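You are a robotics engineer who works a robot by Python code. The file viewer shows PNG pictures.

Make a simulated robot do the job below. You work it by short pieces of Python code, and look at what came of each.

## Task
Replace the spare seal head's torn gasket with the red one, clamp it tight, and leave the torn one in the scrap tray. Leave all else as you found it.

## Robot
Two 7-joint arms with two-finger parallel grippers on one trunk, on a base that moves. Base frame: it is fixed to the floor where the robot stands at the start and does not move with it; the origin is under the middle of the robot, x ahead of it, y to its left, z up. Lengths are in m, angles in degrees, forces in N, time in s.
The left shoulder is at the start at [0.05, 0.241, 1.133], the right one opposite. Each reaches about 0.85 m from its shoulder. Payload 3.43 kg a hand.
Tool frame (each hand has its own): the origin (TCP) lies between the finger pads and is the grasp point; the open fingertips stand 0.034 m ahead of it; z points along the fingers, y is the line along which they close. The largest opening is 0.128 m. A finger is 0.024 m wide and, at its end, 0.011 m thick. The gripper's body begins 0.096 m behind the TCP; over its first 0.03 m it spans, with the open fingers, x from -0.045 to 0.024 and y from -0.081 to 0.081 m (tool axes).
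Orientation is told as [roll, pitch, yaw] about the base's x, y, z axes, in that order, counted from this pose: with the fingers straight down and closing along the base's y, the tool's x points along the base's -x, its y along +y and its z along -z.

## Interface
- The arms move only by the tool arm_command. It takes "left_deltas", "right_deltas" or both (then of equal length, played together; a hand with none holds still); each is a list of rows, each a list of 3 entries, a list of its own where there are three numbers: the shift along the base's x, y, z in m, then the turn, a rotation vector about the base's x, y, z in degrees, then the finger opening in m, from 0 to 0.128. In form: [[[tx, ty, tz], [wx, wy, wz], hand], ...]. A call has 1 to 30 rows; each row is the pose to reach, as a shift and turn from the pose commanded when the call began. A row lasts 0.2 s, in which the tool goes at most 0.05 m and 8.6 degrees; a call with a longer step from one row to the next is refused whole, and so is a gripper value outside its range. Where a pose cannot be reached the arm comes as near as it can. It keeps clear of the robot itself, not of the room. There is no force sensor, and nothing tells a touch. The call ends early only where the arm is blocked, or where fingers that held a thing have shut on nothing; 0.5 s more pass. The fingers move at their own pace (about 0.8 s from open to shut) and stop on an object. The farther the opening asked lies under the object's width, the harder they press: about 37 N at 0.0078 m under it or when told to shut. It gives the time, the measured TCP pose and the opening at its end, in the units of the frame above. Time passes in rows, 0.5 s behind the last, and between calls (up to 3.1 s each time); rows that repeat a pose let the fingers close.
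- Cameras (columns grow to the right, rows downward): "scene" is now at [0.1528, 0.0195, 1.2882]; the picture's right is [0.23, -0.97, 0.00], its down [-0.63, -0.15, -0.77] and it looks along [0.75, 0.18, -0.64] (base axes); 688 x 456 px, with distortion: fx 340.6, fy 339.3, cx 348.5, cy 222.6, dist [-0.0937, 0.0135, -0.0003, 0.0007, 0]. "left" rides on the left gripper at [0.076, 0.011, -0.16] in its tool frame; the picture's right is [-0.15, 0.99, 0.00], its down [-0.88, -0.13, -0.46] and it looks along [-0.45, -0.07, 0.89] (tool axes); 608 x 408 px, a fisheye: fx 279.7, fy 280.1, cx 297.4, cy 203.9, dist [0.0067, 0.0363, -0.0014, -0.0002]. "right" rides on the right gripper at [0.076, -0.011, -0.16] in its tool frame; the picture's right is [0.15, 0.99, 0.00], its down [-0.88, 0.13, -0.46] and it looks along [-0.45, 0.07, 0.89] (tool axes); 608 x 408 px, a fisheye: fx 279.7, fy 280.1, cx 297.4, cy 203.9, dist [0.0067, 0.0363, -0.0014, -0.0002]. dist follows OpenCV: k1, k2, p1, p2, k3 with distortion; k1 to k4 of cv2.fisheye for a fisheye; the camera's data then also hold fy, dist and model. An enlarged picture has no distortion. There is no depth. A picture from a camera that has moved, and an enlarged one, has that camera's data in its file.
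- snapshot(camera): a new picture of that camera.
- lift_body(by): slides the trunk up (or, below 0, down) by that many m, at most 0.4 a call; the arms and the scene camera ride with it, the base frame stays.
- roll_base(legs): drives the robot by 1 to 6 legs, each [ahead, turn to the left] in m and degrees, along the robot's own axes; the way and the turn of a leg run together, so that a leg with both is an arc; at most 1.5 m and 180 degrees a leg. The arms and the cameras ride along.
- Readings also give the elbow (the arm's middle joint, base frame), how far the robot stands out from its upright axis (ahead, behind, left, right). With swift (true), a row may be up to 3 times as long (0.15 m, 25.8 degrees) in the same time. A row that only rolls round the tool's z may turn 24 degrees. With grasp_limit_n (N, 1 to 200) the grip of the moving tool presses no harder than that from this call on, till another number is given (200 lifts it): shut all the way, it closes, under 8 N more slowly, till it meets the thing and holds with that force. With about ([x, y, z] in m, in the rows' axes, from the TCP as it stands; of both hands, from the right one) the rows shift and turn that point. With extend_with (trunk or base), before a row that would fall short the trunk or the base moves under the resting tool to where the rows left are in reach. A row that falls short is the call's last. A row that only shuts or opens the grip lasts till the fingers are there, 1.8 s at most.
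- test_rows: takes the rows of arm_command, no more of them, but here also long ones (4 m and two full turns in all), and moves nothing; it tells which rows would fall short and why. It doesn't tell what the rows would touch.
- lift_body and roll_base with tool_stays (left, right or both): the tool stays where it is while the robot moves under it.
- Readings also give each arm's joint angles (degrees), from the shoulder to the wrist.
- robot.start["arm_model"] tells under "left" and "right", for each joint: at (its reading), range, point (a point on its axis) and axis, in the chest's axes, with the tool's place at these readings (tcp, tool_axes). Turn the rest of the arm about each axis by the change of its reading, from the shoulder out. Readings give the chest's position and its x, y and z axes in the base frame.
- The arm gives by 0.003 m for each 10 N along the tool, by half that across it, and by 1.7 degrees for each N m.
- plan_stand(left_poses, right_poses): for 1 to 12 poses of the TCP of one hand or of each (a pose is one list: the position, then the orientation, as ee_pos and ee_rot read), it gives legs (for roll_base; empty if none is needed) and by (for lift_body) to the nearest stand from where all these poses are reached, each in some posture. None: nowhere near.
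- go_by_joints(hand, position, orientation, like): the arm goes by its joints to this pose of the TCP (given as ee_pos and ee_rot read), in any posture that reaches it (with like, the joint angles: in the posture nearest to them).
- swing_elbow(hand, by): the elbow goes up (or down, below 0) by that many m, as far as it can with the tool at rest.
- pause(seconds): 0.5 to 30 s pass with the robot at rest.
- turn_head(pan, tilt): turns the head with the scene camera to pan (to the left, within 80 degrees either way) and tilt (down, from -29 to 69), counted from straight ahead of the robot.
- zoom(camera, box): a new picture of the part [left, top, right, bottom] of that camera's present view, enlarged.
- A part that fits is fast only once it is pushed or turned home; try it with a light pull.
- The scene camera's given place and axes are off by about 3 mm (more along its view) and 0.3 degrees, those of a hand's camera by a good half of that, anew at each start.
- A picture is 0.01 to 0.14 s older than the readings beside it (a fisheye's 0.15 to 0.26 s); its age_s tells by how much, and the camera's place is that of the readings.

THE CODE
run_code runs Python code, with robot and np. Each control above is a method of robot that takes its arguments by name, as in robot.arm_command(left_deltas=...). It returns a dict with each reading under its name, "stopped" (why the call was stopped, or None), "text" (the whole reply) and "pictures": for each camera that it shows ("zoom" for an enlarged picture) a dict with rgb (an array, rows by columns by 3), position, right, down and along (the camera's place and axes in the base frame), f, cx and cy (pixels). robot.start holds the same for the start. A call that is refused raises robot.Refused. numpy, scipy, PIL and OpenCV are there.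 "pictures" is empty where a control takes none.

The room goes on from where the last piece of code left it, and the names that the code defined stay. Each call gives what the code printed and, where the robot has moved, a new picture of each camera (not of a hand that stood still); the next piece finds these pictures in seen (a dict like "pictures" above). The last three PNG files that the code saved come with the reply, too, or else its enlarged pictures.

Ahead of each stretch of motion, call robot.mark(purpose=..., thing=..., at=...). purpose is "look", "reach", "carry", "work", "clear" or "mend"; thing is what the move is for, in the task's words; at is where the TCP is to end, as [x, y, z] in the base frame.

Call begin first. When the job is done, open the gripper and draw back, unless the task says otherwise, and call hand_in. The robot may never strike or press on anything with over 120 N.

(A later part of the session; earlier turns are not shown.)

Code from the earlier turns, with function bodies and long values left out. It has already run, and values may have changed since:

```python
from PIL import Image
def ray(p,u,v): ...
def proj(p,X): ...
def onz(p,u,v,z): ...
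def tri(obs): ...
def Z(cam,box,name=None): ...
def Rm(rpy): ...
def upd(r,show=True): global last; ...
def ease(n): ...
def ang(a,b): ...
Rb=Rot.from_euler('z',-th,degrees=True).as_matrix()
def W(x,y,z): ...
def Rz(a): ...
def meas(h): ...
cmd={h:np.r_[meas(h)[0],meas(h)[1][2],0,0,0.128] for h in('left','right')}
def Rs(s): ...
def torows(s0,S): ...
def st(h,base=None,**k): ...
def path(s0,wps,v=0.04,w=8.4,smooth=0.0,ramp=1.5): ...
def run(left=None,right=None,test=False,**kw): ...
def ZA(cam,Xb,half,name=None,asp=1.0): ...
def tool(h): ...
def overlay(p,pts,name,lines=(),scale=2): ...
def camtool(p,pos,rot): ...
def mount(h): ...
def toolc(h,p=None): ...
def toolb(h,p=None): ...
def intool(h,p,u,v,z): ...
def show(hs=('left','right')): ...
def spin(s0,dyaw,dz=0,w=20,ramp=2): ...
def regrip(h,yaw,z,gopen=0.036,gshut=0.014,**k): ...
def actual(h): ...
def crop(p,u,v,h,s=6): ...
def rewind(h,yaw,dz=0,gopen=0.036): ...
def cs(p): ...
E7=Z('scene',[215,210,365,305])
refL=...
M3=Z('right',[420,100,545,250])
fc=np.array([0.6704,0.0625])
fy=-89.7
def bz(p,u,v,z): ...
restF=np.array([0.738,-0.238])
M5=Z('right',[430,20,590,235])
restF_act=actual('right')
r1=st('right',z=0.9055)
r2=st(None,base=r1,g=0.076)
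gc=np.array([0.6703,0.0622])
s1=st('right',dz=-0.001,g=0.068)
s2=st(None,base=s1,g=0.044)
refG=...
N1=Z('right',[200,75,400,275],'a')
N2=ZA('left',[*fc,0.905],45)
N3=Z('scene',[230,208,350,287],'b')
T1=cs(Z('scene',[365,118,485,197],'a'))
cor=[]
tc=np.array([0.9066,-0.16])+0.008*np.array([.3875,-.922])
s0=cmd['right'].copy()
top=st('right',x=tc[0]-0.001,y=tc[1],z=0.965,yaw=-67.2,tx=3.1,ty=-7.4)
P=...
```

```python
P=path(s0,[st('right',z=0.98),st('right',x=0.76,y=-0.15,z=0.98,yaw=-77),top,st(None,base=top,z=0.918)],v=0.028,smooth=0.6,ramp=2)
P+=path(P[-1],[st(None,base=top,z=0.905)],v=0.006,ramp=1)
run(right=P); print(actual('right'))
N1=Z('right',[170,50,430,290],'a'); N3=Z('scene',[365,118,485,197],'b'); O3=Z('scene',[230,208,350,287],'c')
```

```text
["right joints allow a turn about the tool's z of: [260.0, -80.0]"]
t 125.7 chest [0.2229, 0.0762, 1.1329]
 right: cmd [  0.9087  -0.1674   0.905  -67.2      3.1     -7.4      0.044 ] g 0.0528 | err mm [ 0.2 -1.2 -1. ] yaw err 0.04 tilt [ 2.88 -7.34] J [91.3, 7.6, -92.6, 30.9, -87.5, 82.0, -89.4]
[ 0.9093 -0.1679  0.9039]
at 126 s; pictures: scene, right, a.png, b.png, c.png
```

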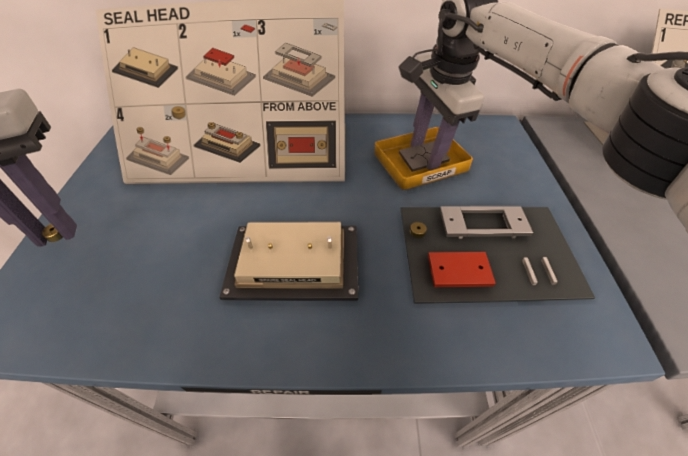

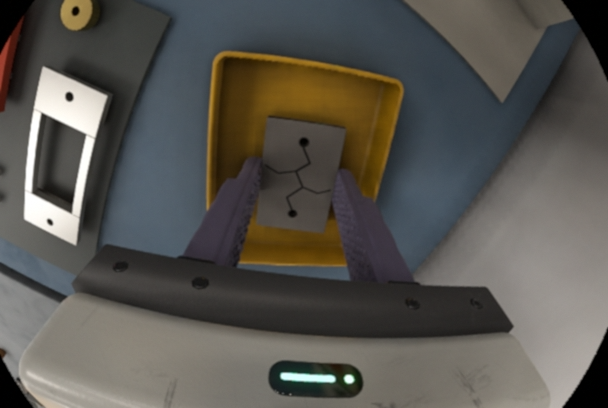

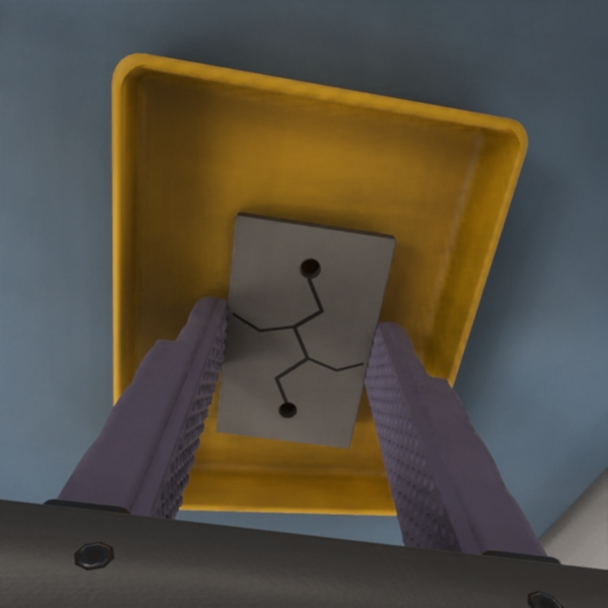

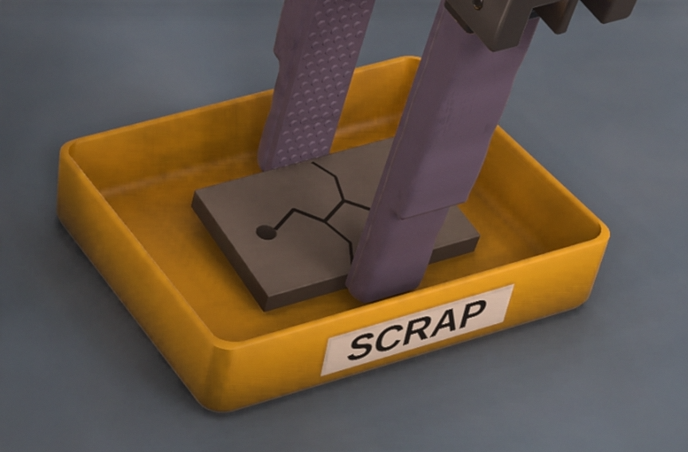

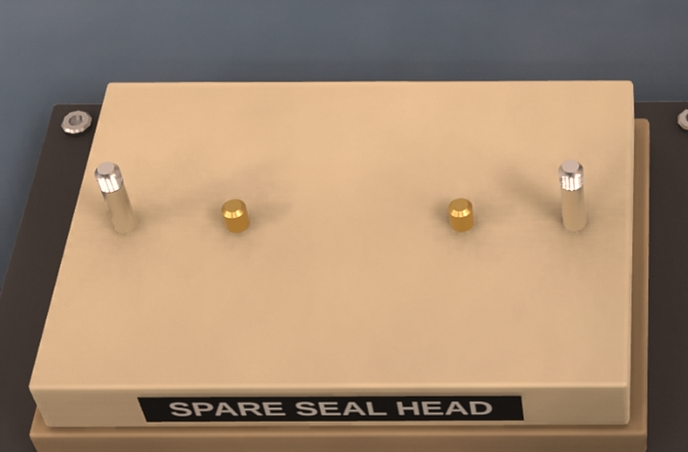

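```python
r2=st('right',g=0.068)
robot.mark(purpose='clear',thing='torn gasket',at=W(*r2[:3]))
run(right=[r2])
rc=np.array([0.6466,-0.1782])
robot.mark(purpose='reach',thing='red gasket',at=W(*rc,0.907))
e=st('right',x=rc[0],y=rc[1],z=0.96,yaw=fy,tx=0,ty=0,g=0.074)
P=path(r2,[st('right',z=0.962,dx=-0.005,dy=-0.002),e,st(None,base=e,z=0.917)],v=0.03,smooth=0.5,ramp=2)
P+=path(P[-1],[st(None,base=e,z=0.9072)],v=0.005,ramp=1)
run(right=P); print(actual('right'))
N1=Z('right',[200,75,400,275],'a'); N3=Z('scene',[365,118,485,197],'b'); N4=ZA('scene',[*rc,0.88],60,'c',.66)
```

```text
["right joints allow a turn about the tool's z of: [260.0, -80.0]"]
t 126.5 chest [0.2228, 0.0762, 1.1329]
 right: cmd [  0.9087  -0.1674   0.905  -67.2      3.1     -7.4      0.068 ] g 0.0678 | err mm [ 0.2 -0.9 -1.2] yaw err 0.05 tilt [ 2.89 -7.33] J [91.2, 7.6, -92.6, 30.9, -87.5, 82.0, -89.4]
["right joints allow a turn about the tool's z of: [190.0, -150.0]"]
t 130.2 chest [0.2229, 0.0762, 1.1328]
 right: cmd [  0.6466  -0.1782   0.9072 -89.7      0.       0.       0.074 ] g 0.0738 | err mm [0.7 0.  1.4] yaw err -0.18 tilt [ 0.17 -0.13] J [97.2, 42.5, -96.3, 113.0, -85.7, 86.4, -20.1]
[ 0.6476 -0.1783  0.9079]
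at 130 s; pictures: scene, right, a.png, b.png, c.png
```

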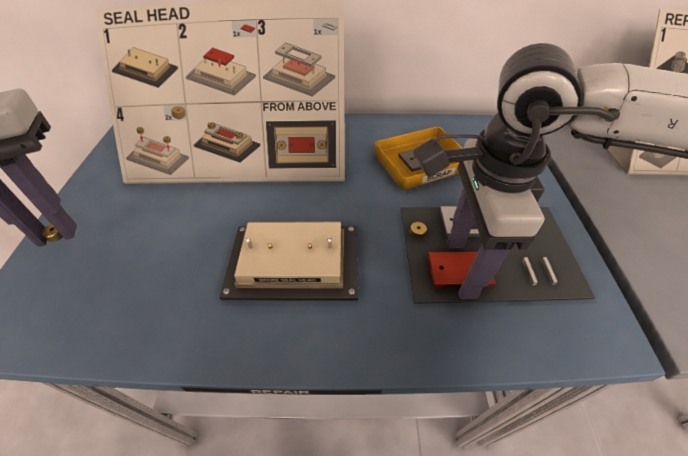

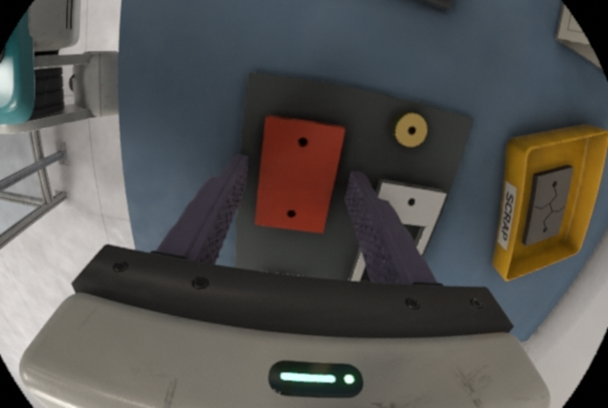

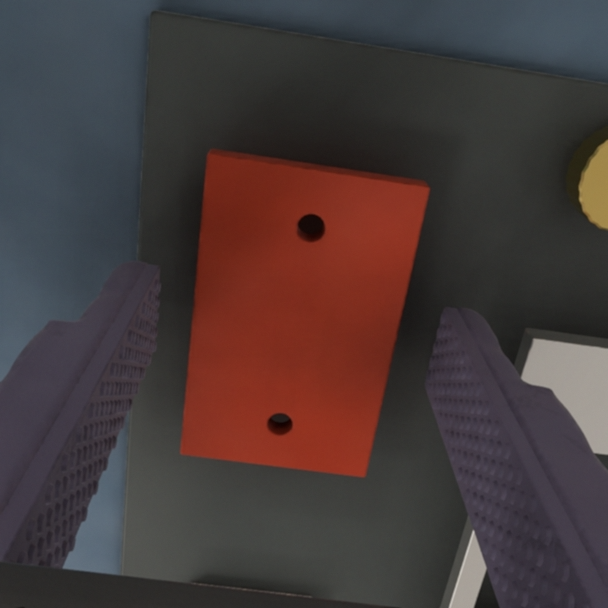

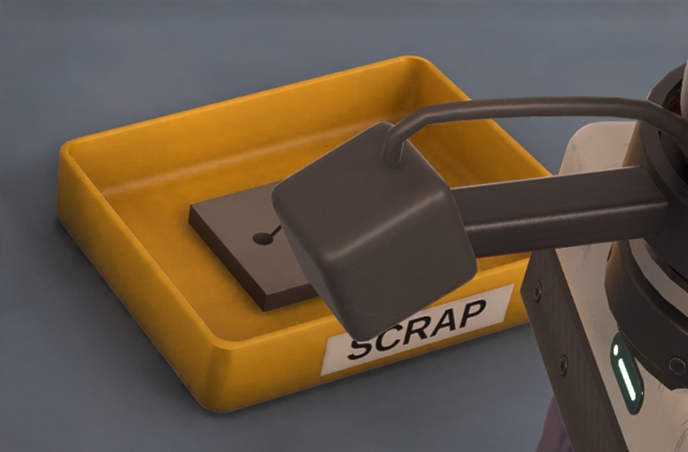

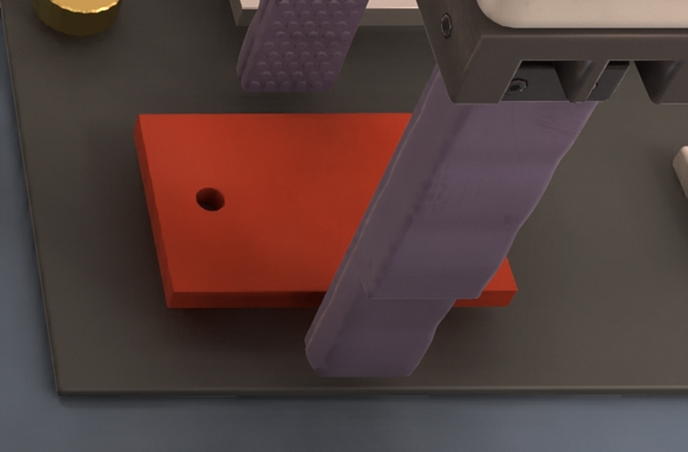

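```python
run(right=[st('right',g=0.044)])
robot.mark(purpose='carry',thing='red gasket',at=W(*gc,0.9328))
e=st('right',x=gc[0],y=gc[1],z=0.98)
P=path(cmd['right'],[st('right',z=0.95),st('right',y=-0.10,x=0.655,z=0.98),e,st(None,base=e,z=0.954)],v=0.028,smooth=0.5,ramp=2)
P+=path(P[-1],[st(None,base=e,z=0.9435)],v=0.004,ramp=1.5)
run(right=P); print(actual('right'))
N1=Z('right',[200,75,400,275],'a'); N2=ZA('left',[*fc,0.905],45,'c'); N3=Z('scene',[230,208,350,287],'b')
```

```text
["right joints allow a turn about the tool's z of: [190.0, -150.0]"]
t 130.9 chest [0.2229, 0.0762, 1.1327]
 right: cmd [  0.6466  -0.1782   0.9072 -89.7      0.       0.       0.044 ] g 0.053 | err mm [0.7 0.  1.2] yaw err -0.17 tilt [ 0.18 -0.11] J [97.2, 42.5, -96.3, 113.0, -85.7, 86.4, -20.1]
["right joints allow a turn about the tool's z of: [190.0, -160.0]"]
t 134.7 chest [0.2229, 0.0762, 1.133]
 right: cmd [  0.6703   0.0622   0.9435 -89.7      0.       0.       0.044 ] g 0.053 | err mm [ 0.2 -0.8 -0.7] yaw err -0.23 tilt [ 0.07 -0.02] J [99.6, -1.8, -93.3, 77.2, -79.9, 88.5, -11.5]
[0.6703 0.0621 0.9428]
at 135 s; pictures: scene, right, a.png, c.png, b.png
```

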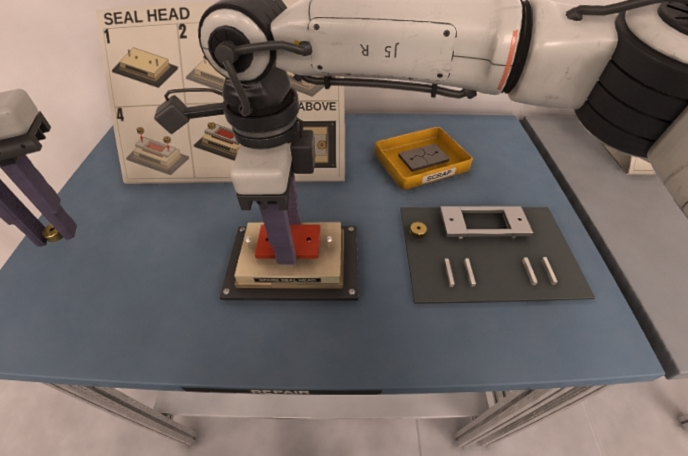

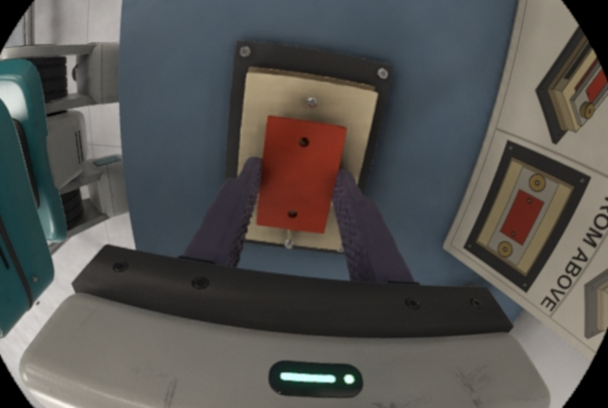

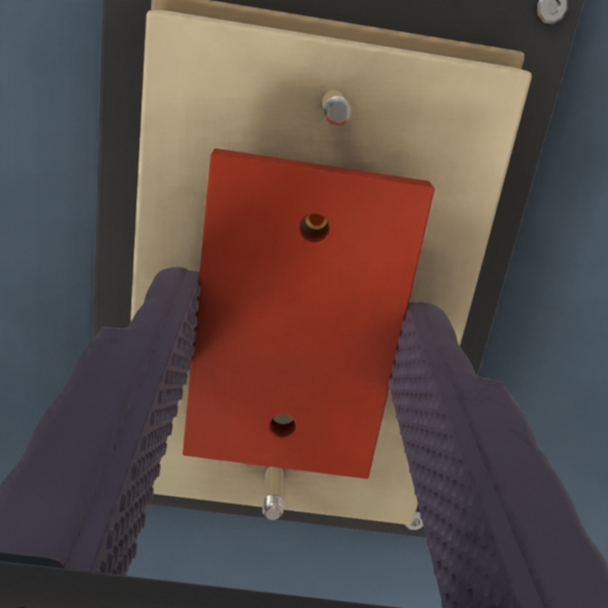

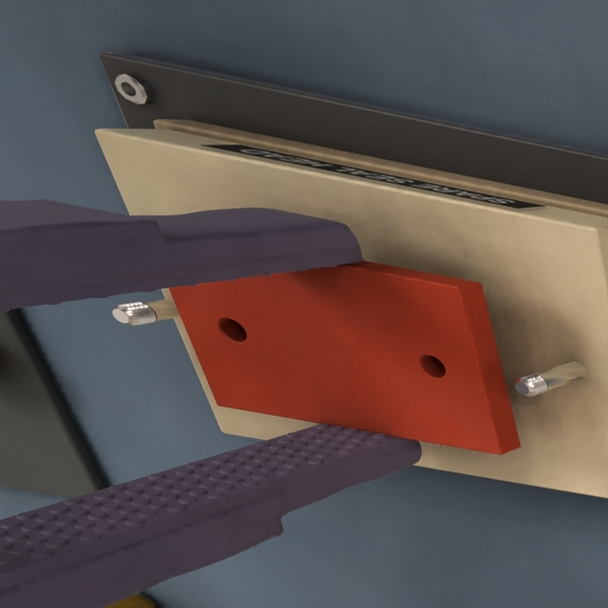

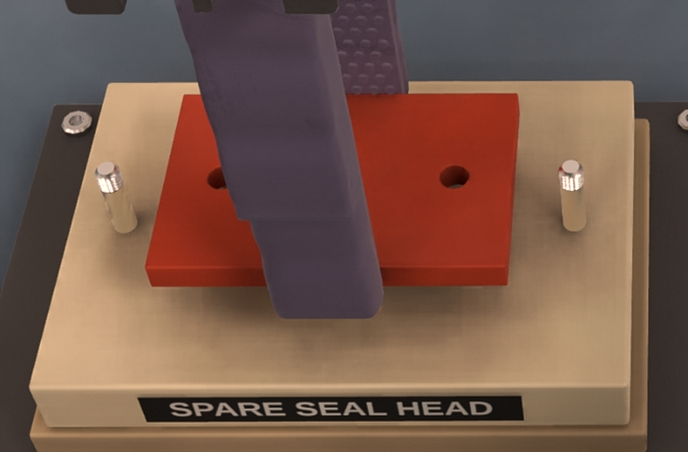

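```python
h,e=tri([(cs(N3),454.5,177),(N2,233,329)]); p,e2=tri([(cs(N3),460.5,206),(N2,280,325)]); s,e3=tri([(cs(N3),571,166),(N2,120,314)])
print('hole',Rb@h,e,'pin',Rb@p,e2,'diff',Rb@(h-p),'stud',Rb@s)
zz=(Rb@(h-p))[2]
print('left cam L',bz(N2,433,366,p[2]+zz)-bz(N2,469,359,p[2]))
S_=np.array([bz(N1,337,110,.9185),bz(N1,273,512,.9185)]); H_=np.array([bz(N1,314,227,.9153),bz(N1,282,425,.9153)])
print(S_,H_,H_.mean(0)-S_.mean(0))
yw=lambda A: np.degrees(np.arctan2(-(A[0]-A[1])[0],(A[0]-A[1])[1]))
print(yw(S_),yw(H_))
```

```text
hole [0.6709 0.0349 0.9148] [0.0004, 0.0004] pin [0.6722 0.0346 0.9021] [0.0005, 0.0005] diff [-0.0014  0.0003  0.0127] stud [0.6717 0.0068 0.9176]
left cam L [-0.0011  0.0005  0.0127]
[[0.6713 0.1186 0.9185]
 [0.6719 0.0057 0.9185]] [[0.6706 0.0904 0.9153]
 [0.6706 0.0335 0.9153]] [-0.001  -0.0002 -0.0032]
0.29086476628826596 0.009467642001851762
at 135 s; pictures: none, as the robot has not moved
```

```python
s1=st('right',dx=0.0011,dy=-0.0001,dyaw=0.2,dz=-0.002)
P=[s1]+path(s1,[st(None,base=s1,z=0.9305)],v=0.003,ramp=1)
run(right=P); print(actual('right'))
N1=Z('right',[200,75,400,275],'a'); N2=ZA('left',[*fc,0.905],45,'c'); N3=Z('scene',[230,208,350,287],'b')
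```

```text
["right joints allow a turn about the tool's z of: [190.0, -160.0]"]
t 136.2 chest [0.2228, 0.0761, 1.1329]
 right: cmd [  0.6714   0.0621   0.9305 -89.5      0.       0.       0.044 ] g 0.053 | err mm [-0.4 -1.   0.4] yaw err -0.05 tilt [-0.1   0.12] J [98.5, -2.2, -94.1, 76.7, -80.6, 87.8, -12.1]
[0.6719 0.0621 0.9318]
at 136 s; pictures: scene, right, a.png, c.png, b.png
```

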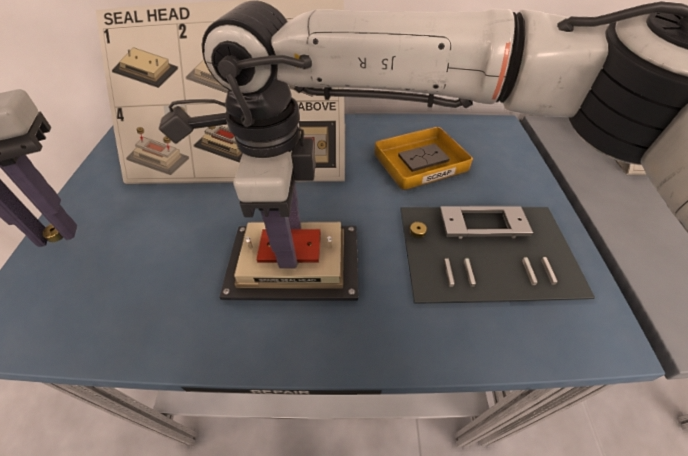

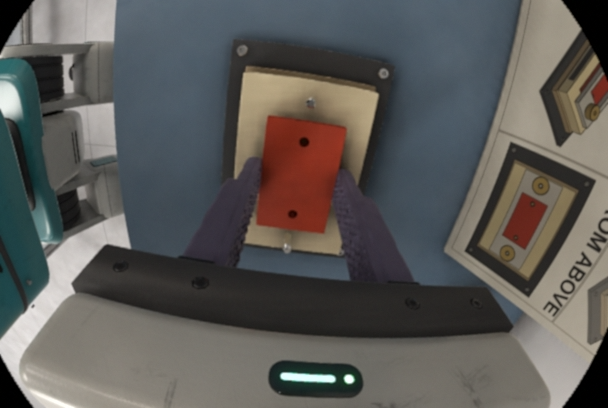

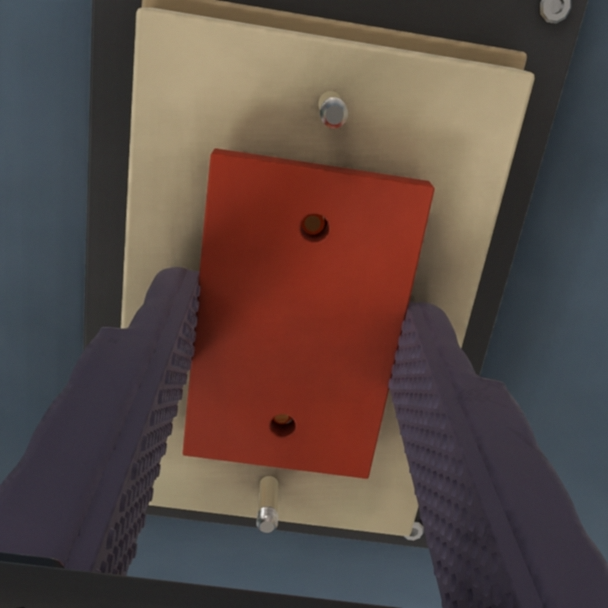

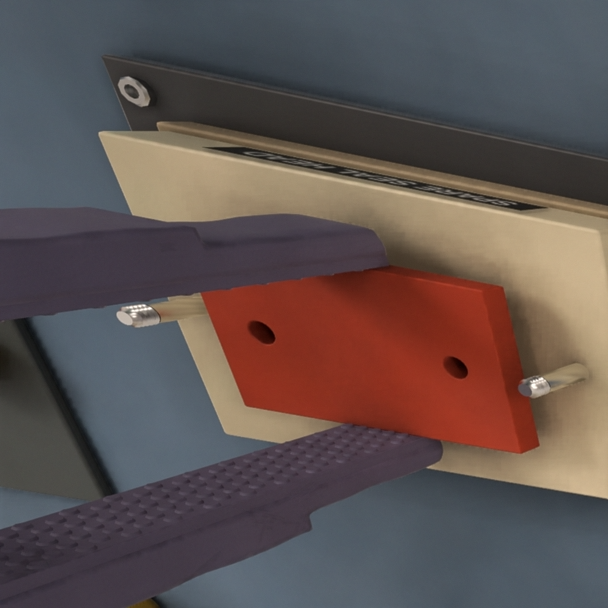

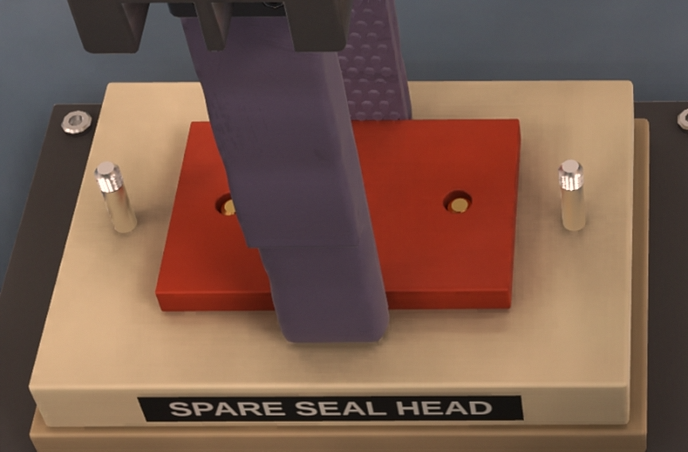

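```python
robot.mark(purpose='work',thing='red gasket',at=W(*gc,0.929))
run(right=[st('right',dz=-0.0015),st('right',dz=-0.0025),st('right',dz=-0.003)]); print(actual('right'))
N1=Z('right',[200,75,400,275],'a'); N2=ZA('left',[*fc,0.905],45,'c'); N3=Z('scene',[230,208,350,287],'b')
```

```text
["right joints allow a turn about the tool's z of: [190.0, -160.0]"]
t 136.8 chest [0.2224, 0.0759, 1.1331]
 right: cmd [  0.6714   0.0621   0.9275 -89.5      0.       0.       0.044 ] g 0.053 | err mm [-0.4 -1.   3.4] yaw err -0.03 tilt [-0.07  0.09] J [98.4, -2.2, -94.1, 76.6, -80.7, 87.7, -12.2]
[0.6718 0.0621 0.9318]
at 137 s; pictures: scene, a.png, c.png, b.png
```

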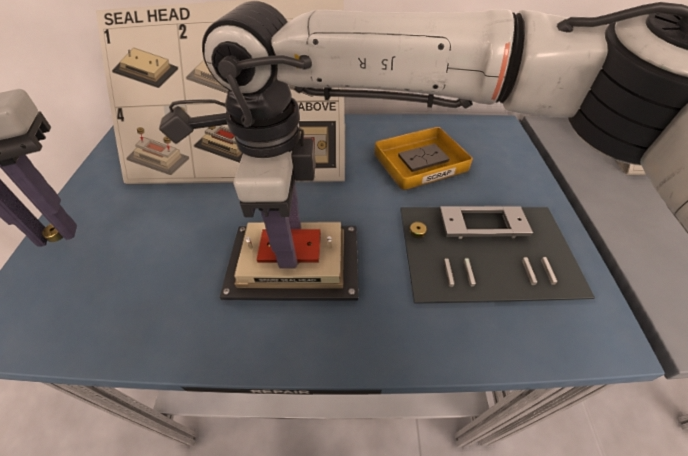

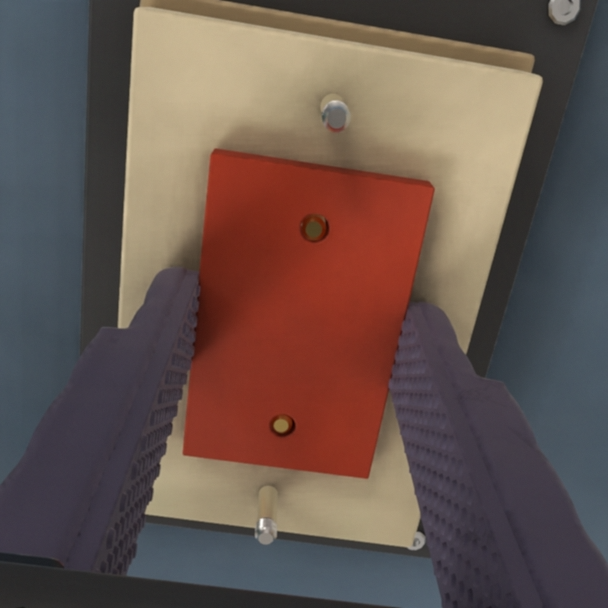

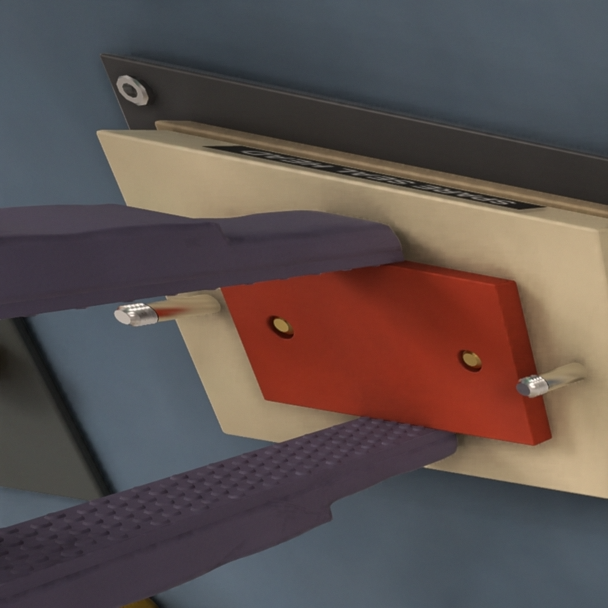

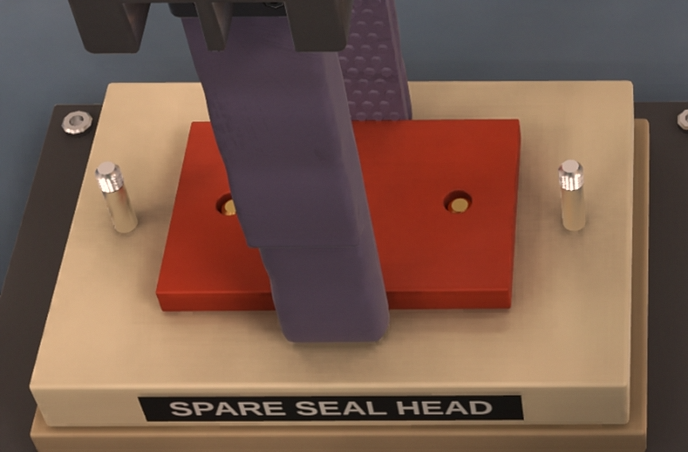

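```python
r1=st('right',z=0.9315); r2=st(None,base=r1,g=0.076)
robot.mark(purpose='clear',thing='red gasket',at=W(*r2[:3]))
run(right=[r1,r2])
robot.mark(purpose='reach',thing='clamp frame',at=W(*restF,0.906))
e=st('right',x=restF[0],y=restF[1],z=0.955,yaw=fy)
P=path(r2,[st('right',z=0.978),st('right',x=0.70,y=-0.08,z=0.978),e,st(None,base=e,z=0.915)],v=0.033,smooth=0.5,ramp=2)
P+=path(P[-1],[st(None,base=e,z=0.9062)],v=0.005,ramp=1)
run(right=P); print(actual('right'),restF_act)
N1=Z('right',[200,75,400,275],'a'); O4=Z('scene',[230,208,350,287],'b')
```

```text
["right joints allow a turn about the tool's z of: [190.0, -160.0]"]
t 137.7 chest [0.2228, 0.0762, 1.1329]
 right: cmd [  0.6714   0.0621   0.9315 -89.5      0.       0.       0.076 ] g 0.0756 | err mm [-0.6 -0.9 -0.3] yaw err -0.05 tilt [-0.03  0.08] J [98.5, -2.0, -94.2, 77.0, -80.7, 87.7, -12.0]
["right joints allow a turn about the tool's z of: [210.0, -130.0]"]
t 141.4 chest [0.2229, 0.0762, 1.1328]
 right: cmd [  0.738   -0.238    0.9062 -89.7      0.       0.       0.076 ] g 0.0756 | err mm [-1.1 -1.6 -1. ] yaw err 0.18 tilt [0.07 0.21] J [96.0, 42.4, -96.9, 91.9, -85.6, 87.1, -41.3]
[ 0.7374 -0.239   0.9052] [ 0.7383 -0.2374  0.9062]
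at 141 s; pictures: scene, right, a.png, b.png
```

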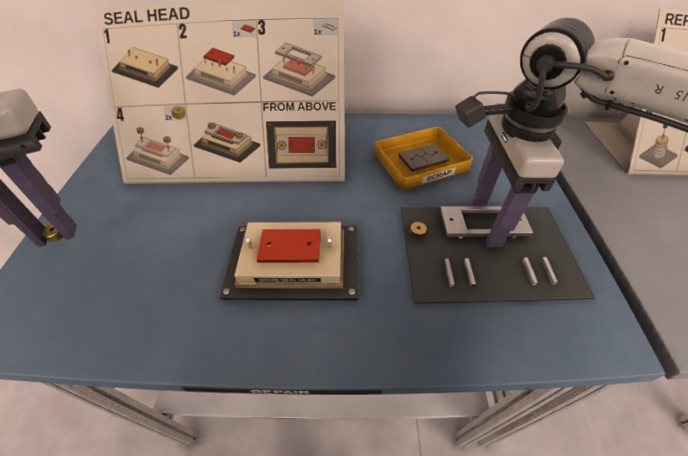

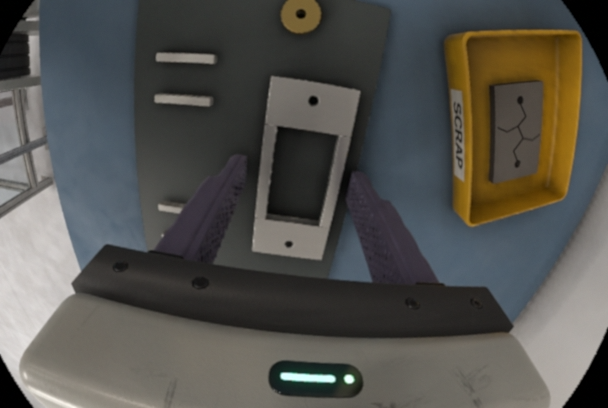

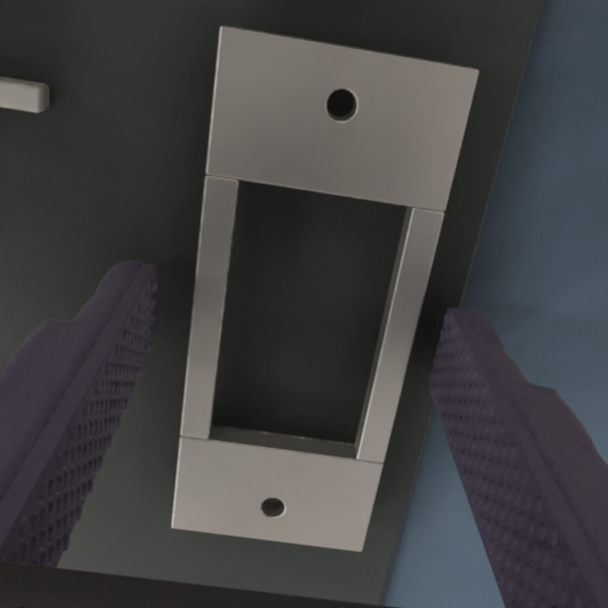

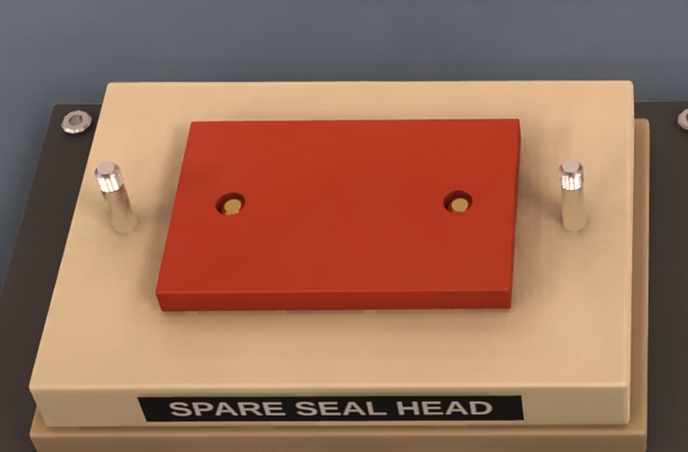

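```python
s1=st('right',dx=0.001,dy=0.001,dz=0.001,g=0.068); s2=st(None,base=s1,g=0.046)
run(right=[s1,s2])
robot.mark(purpose='carry',thing='clamp frame',at=W(*gc,0.939))
e=st('right',x=0.6711,y=0.0619,z=0.985,yaw=-89.5)
P=path(cmd['right'],[st('right',z=0.955),st('right',y=-0.14,x=0.715,z=0.985),e,st(None,base=e,z=0.966)],v=0.03,smooth=0.5,ramp=2)
P+=path(P[-1],[st(None,base=e,z=0.9565)],v=0.004,ramp=2)
run(right=P); print(actual('right'))
N1=Z('right',[200,75,400,275],'a'); N2=ZA('left',[*fc,0.915],50,'c'); N3=Z('scene',[230,208,350,287],'b')
```

```text
["right joints allow a turn about the tool's z of: [210.0, -130.0]"]
t 142.1 chest [0.2229, 0.0762, 1.1328]
 right: cmd [  0.739   -0.237    0.9072 -89.7      0.       0.       0.046 ] g 0.0573 | err mm [-0.5 -0.4 -1.4] yaw err -0.35 tilt [-0.06  0.09] J [96.1, 42.0, -96.9, 91.6, -85.5, 87.2, -40.8]
["right joints allow a turn about the tool's z of: [190.0, -160.0]"]
t 147.0 chest [0.2229, 0.0762, 1.1334]
 right: cmd [  0.6711   0.0619   0.9565 -89.5      0.       0.       0.046 ] g 0.0573 | err mm [1.4 1.3 0.4] yaw err -0.13 tilt [0.23 0.15] J [100.5, -2.0, -92.2, 76.2, -79.0, 89.8, -12.4]
[0.6715 0.0636 0.9564]
at 147 s; pictures: scene, right, a.png, c.png, b.png
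```

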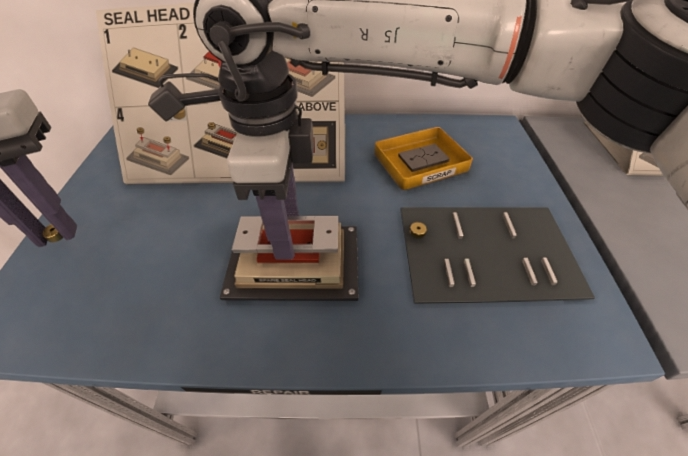

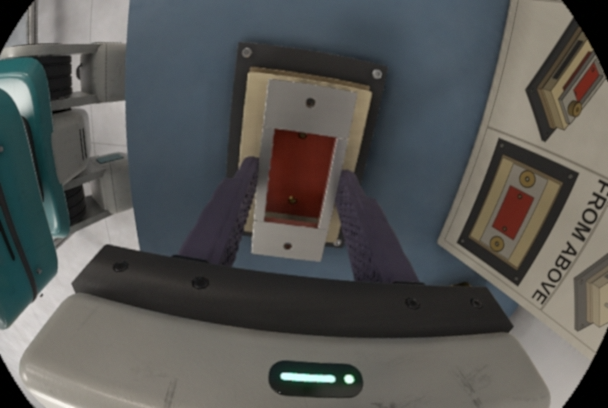

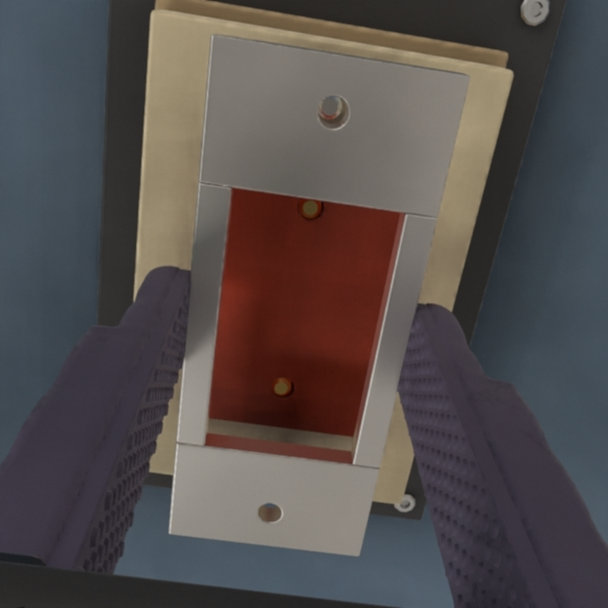

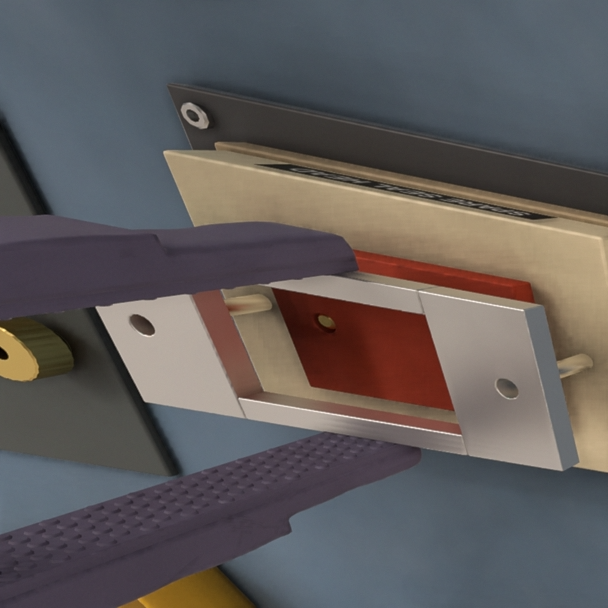

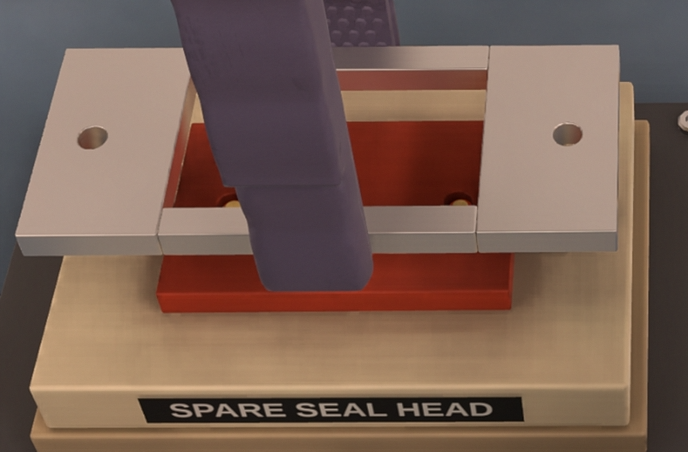

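```python
H_=np.array([bz(N1,333.5,112,.930),bz(N1,269.5,513,.930)]); P_=np.array([bz(N1,310.5,209,.9035),bz(N1,281.5,387.5,.9035)]); S1_=bz(N1,330.5,106.5,.9185)
print(H_,P_,S1_); print(H_.mean(0)-P_.mean(0),H_[0]-S1_,yw(H_),yw(P_))
h1,e=tri([(cs(N3),567.5,134),(N2,141.5,324)]); h2,e2=tri([(cs(N3),93,138),(N2,507.5,388)]); p,e3=tri([(cs(N3),460,206.5),(N2,325.5,322)])
print(Rb@h1,Rb@h2,Rb@p)
```

```text
[[0.6725 0.1194 0.93  ]
 [0.6733 0.0051 0.93  ]] [[0.6722 0.0905 0.9035]
 [0.6722 0.0341 0.9035]] [0.6722 0.1194 0.9185]
[ 0.0007 -0.0001  0.0265] [0.0002 0.     0.0115] 0.43636637364068326 0.02392728520193337
[0.6732 0.0073 0.9284] [0.6724 0.1191 0.9282] [0.6727 0.0349 0.9014]
at 147 s; pictures: none, as the robot has not moved
```

```python
s1=st('right',dx=-0.0004,dyaw=-0.15,dz=-0.002)
P=[s1]+path(s1,[st(None,base=s1,z=0.936)],v=0.0035,ramp=1.5)
run(right=P); print(actual('right'))
N1=Z('right',[200,75,400,275],'a'); N2=ZA('left',[*fc,0.912],45,'c'); N3=Z('scene',[230,208,350,287],'b')
```

```text
["right joints allow a turn about the tool's z of: [190.0, -160.0]"]
t 148.8 chest [0.2226, 0.0775, 1.1337]
 right: cmd [  0.6707   0.0619   0.936  -89.65     0.       0.       0.046 ] g 0.0573 | err mm [-0.6 -0.3  0.7] yaw err 0.08 tilt [-0.08  0.1 ] J [98.9, -2.1, -93.6, 76.8, -80.4, 88.3, -11.9]
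[0.6699 0.0623 0.9377]
at 149 s; pictures: scene, right, a.png, c.png, b.png
```

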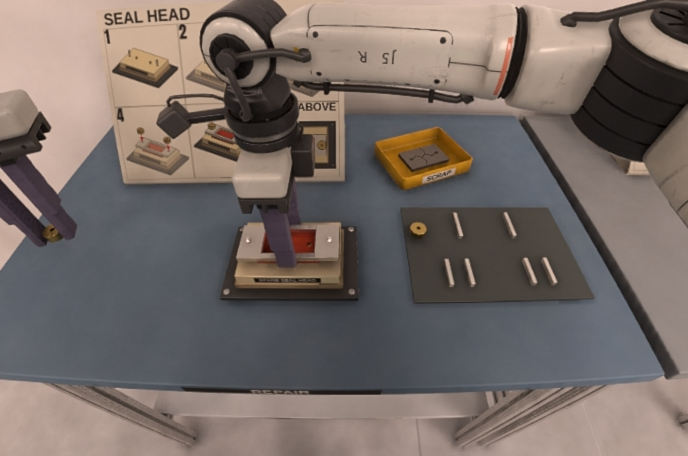

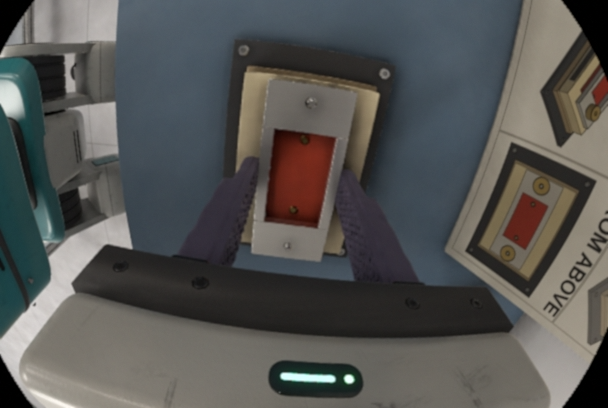

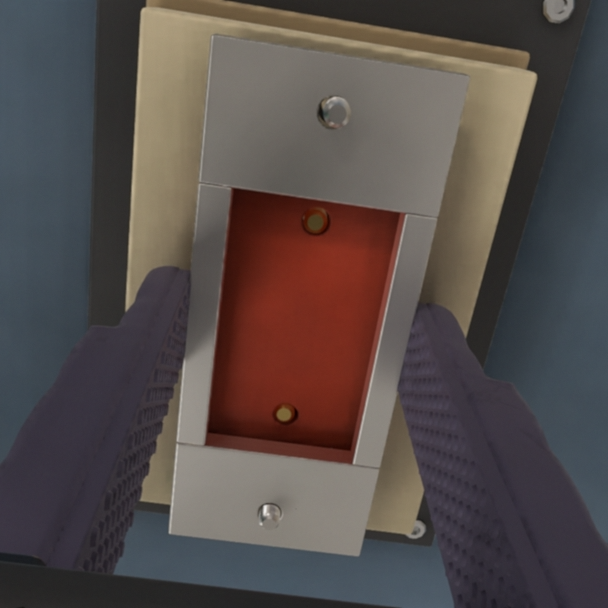

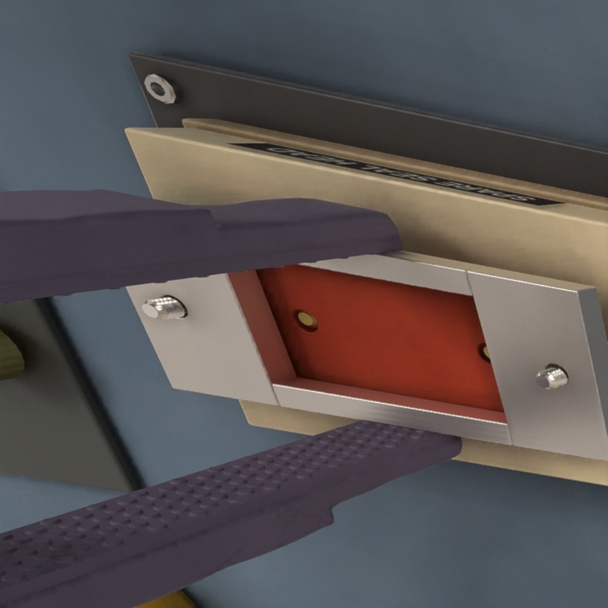

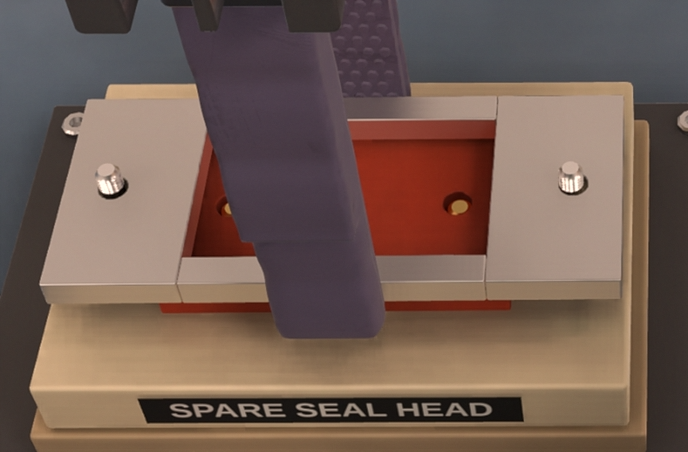

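```python
r1=st('right',z=0.9378); r2=st(None,base=r1,g=0.076)
robot.mark(purpose='clear',thing='clamp frame',at=W(*r2[:3]))
run(right=[r1,r2])
e=st('right',x=0.7217,y=-0.1272,z=0.945,yaw=45,g=0.046)
PR=path(r2,[st('right',z=0.978),st('right',x=0.705,y=-0.10,z=0.978,yaw=-30,g=0.06),e,st(None,base=e,z=0.91)],v=0.028,smooth=0.5,ramp=2)
PR+=path(PR[-1],[st(None,base=e,z=0.901)],v=0.005,ramp=1)
l=refL['cmd'].copy(); l[0]=0.6703
PL=[cmd['left'].copy()]*3+path(cmd['left'],[st(None,base=l,z=0.995),st(None,base=l,z=0.97)],v=0.02,smooth=0.6,ramp=3)
PL+=path(PL[-1],[st(None,base=l,z=0.9605)],v=0.004,ramp=2)
print(len(PR),len(PL),[round(a[1]-b[1],2) for a,b in zip(PL,PR)])
run(left=PL,right=PR,test=True)
```

```text
["right joints allow a turn about the tool's z of: [190.0, -160.0]"]
t 149.7 chest [0.2227, 0.0777, 1.1335]
 right: cmd [  0.6707   0.0619   0.9378 -89.65     0.       0.       0.076 ] g 0.076 | err mm [-1.  -0.8 -2.7] yaw err 0.01 tilt [-0.02  0.1 ] J [98.9, -2.0, -93.6, 77.1, -80.4, 88.2, -11.7]
24 24 [np.float64(0.29), np.float64(0.29), np.float64(0.3), np.float64(0.32), np.float64(0.34), np.float64(0.34), np.float64(0.34), np.float64(0.35), np.float64(0.35), np.float64(0.34), np.float64(0.33), np.float64(0.31), np.float64(0.3), np.float64(0.28), np.float64(0.26), np.float64(0.25), np.float64(0.24), np.float64(0.24), np.float64(0.25), np.float64(0.25), np.float64(0.25), np.float64(0.25), np.float64(0.25), np.float64(0.25)]
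every row is in reach
at 150 s; pictures: scene, right
```

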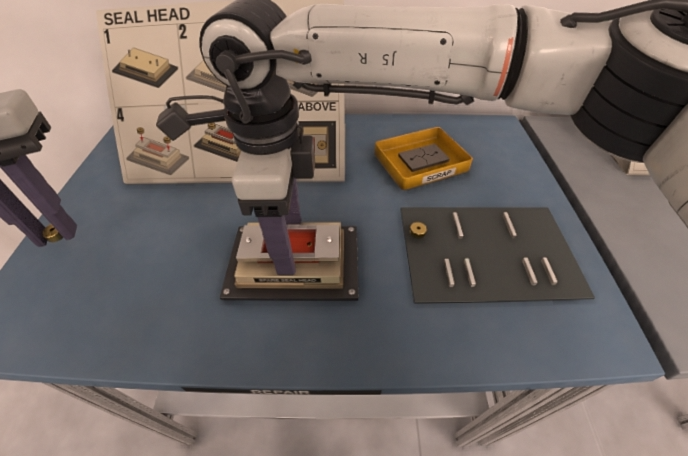

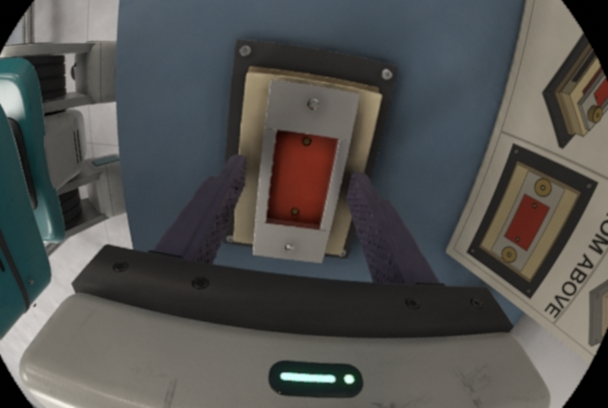

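```python
robot.mark(purpose='carry',thing='left thumb nut',at=W(l[0],l[1],0.953))
run(left=PL,right=PR); print(actual('left'),refL['act'],actual('right'))
Q1=Z('left',[215,0,385,210]); Image.fromarray(np.hstack([refL['pic']['rgb'],Q1['rgb']])).save('a.png')
Q2=Z('right',[253,138,343,228],'b'); E8=Z('scene',[215,210,365,305])
Image.fromarray(np.hstack([crop(E7,160,130,70,5),crop(E8,160,130,70,5)])).save('c.png')
```

```text
["left joints allow a turn about the tool's z of: [330.0, 0.0]", "right joints allow a turn about the tool's z of: [330.0, -10.0]"]
t 155.0 chest [0.2235, 0.0772, 1.1301]
 left: cmd [ 0.6703  0.1193  0.9605 99.      0.      0.      0.014 ] g 0.0238 | err mm [ 2.  -0.5  0.2] yaw err -0.05 tilt [-0.24 -0.  ] J [-63.1, 146.5, 68.1, 104.3, 110.6, -78.8, 163.6]
 right: cmd [ 0.7217 -0.1272  0.901  45.      0.      0.      0.046 ] g 0.0459 | err mm [-2.3  0.7 -0.7] yaw err -0.08 tilt [ 0.19 -0.13] J [90.7, 28.2, -90.0, 91.9, -89.4, 90.0, -161.3]
[0.6722 0.1191 0.9597] [0.6703 0.1196 0.956 ] [ 0.7201 -0.1264  0.9006]
at 155 s; pictures: scene, right, left, a.png, b.png, c.png
```

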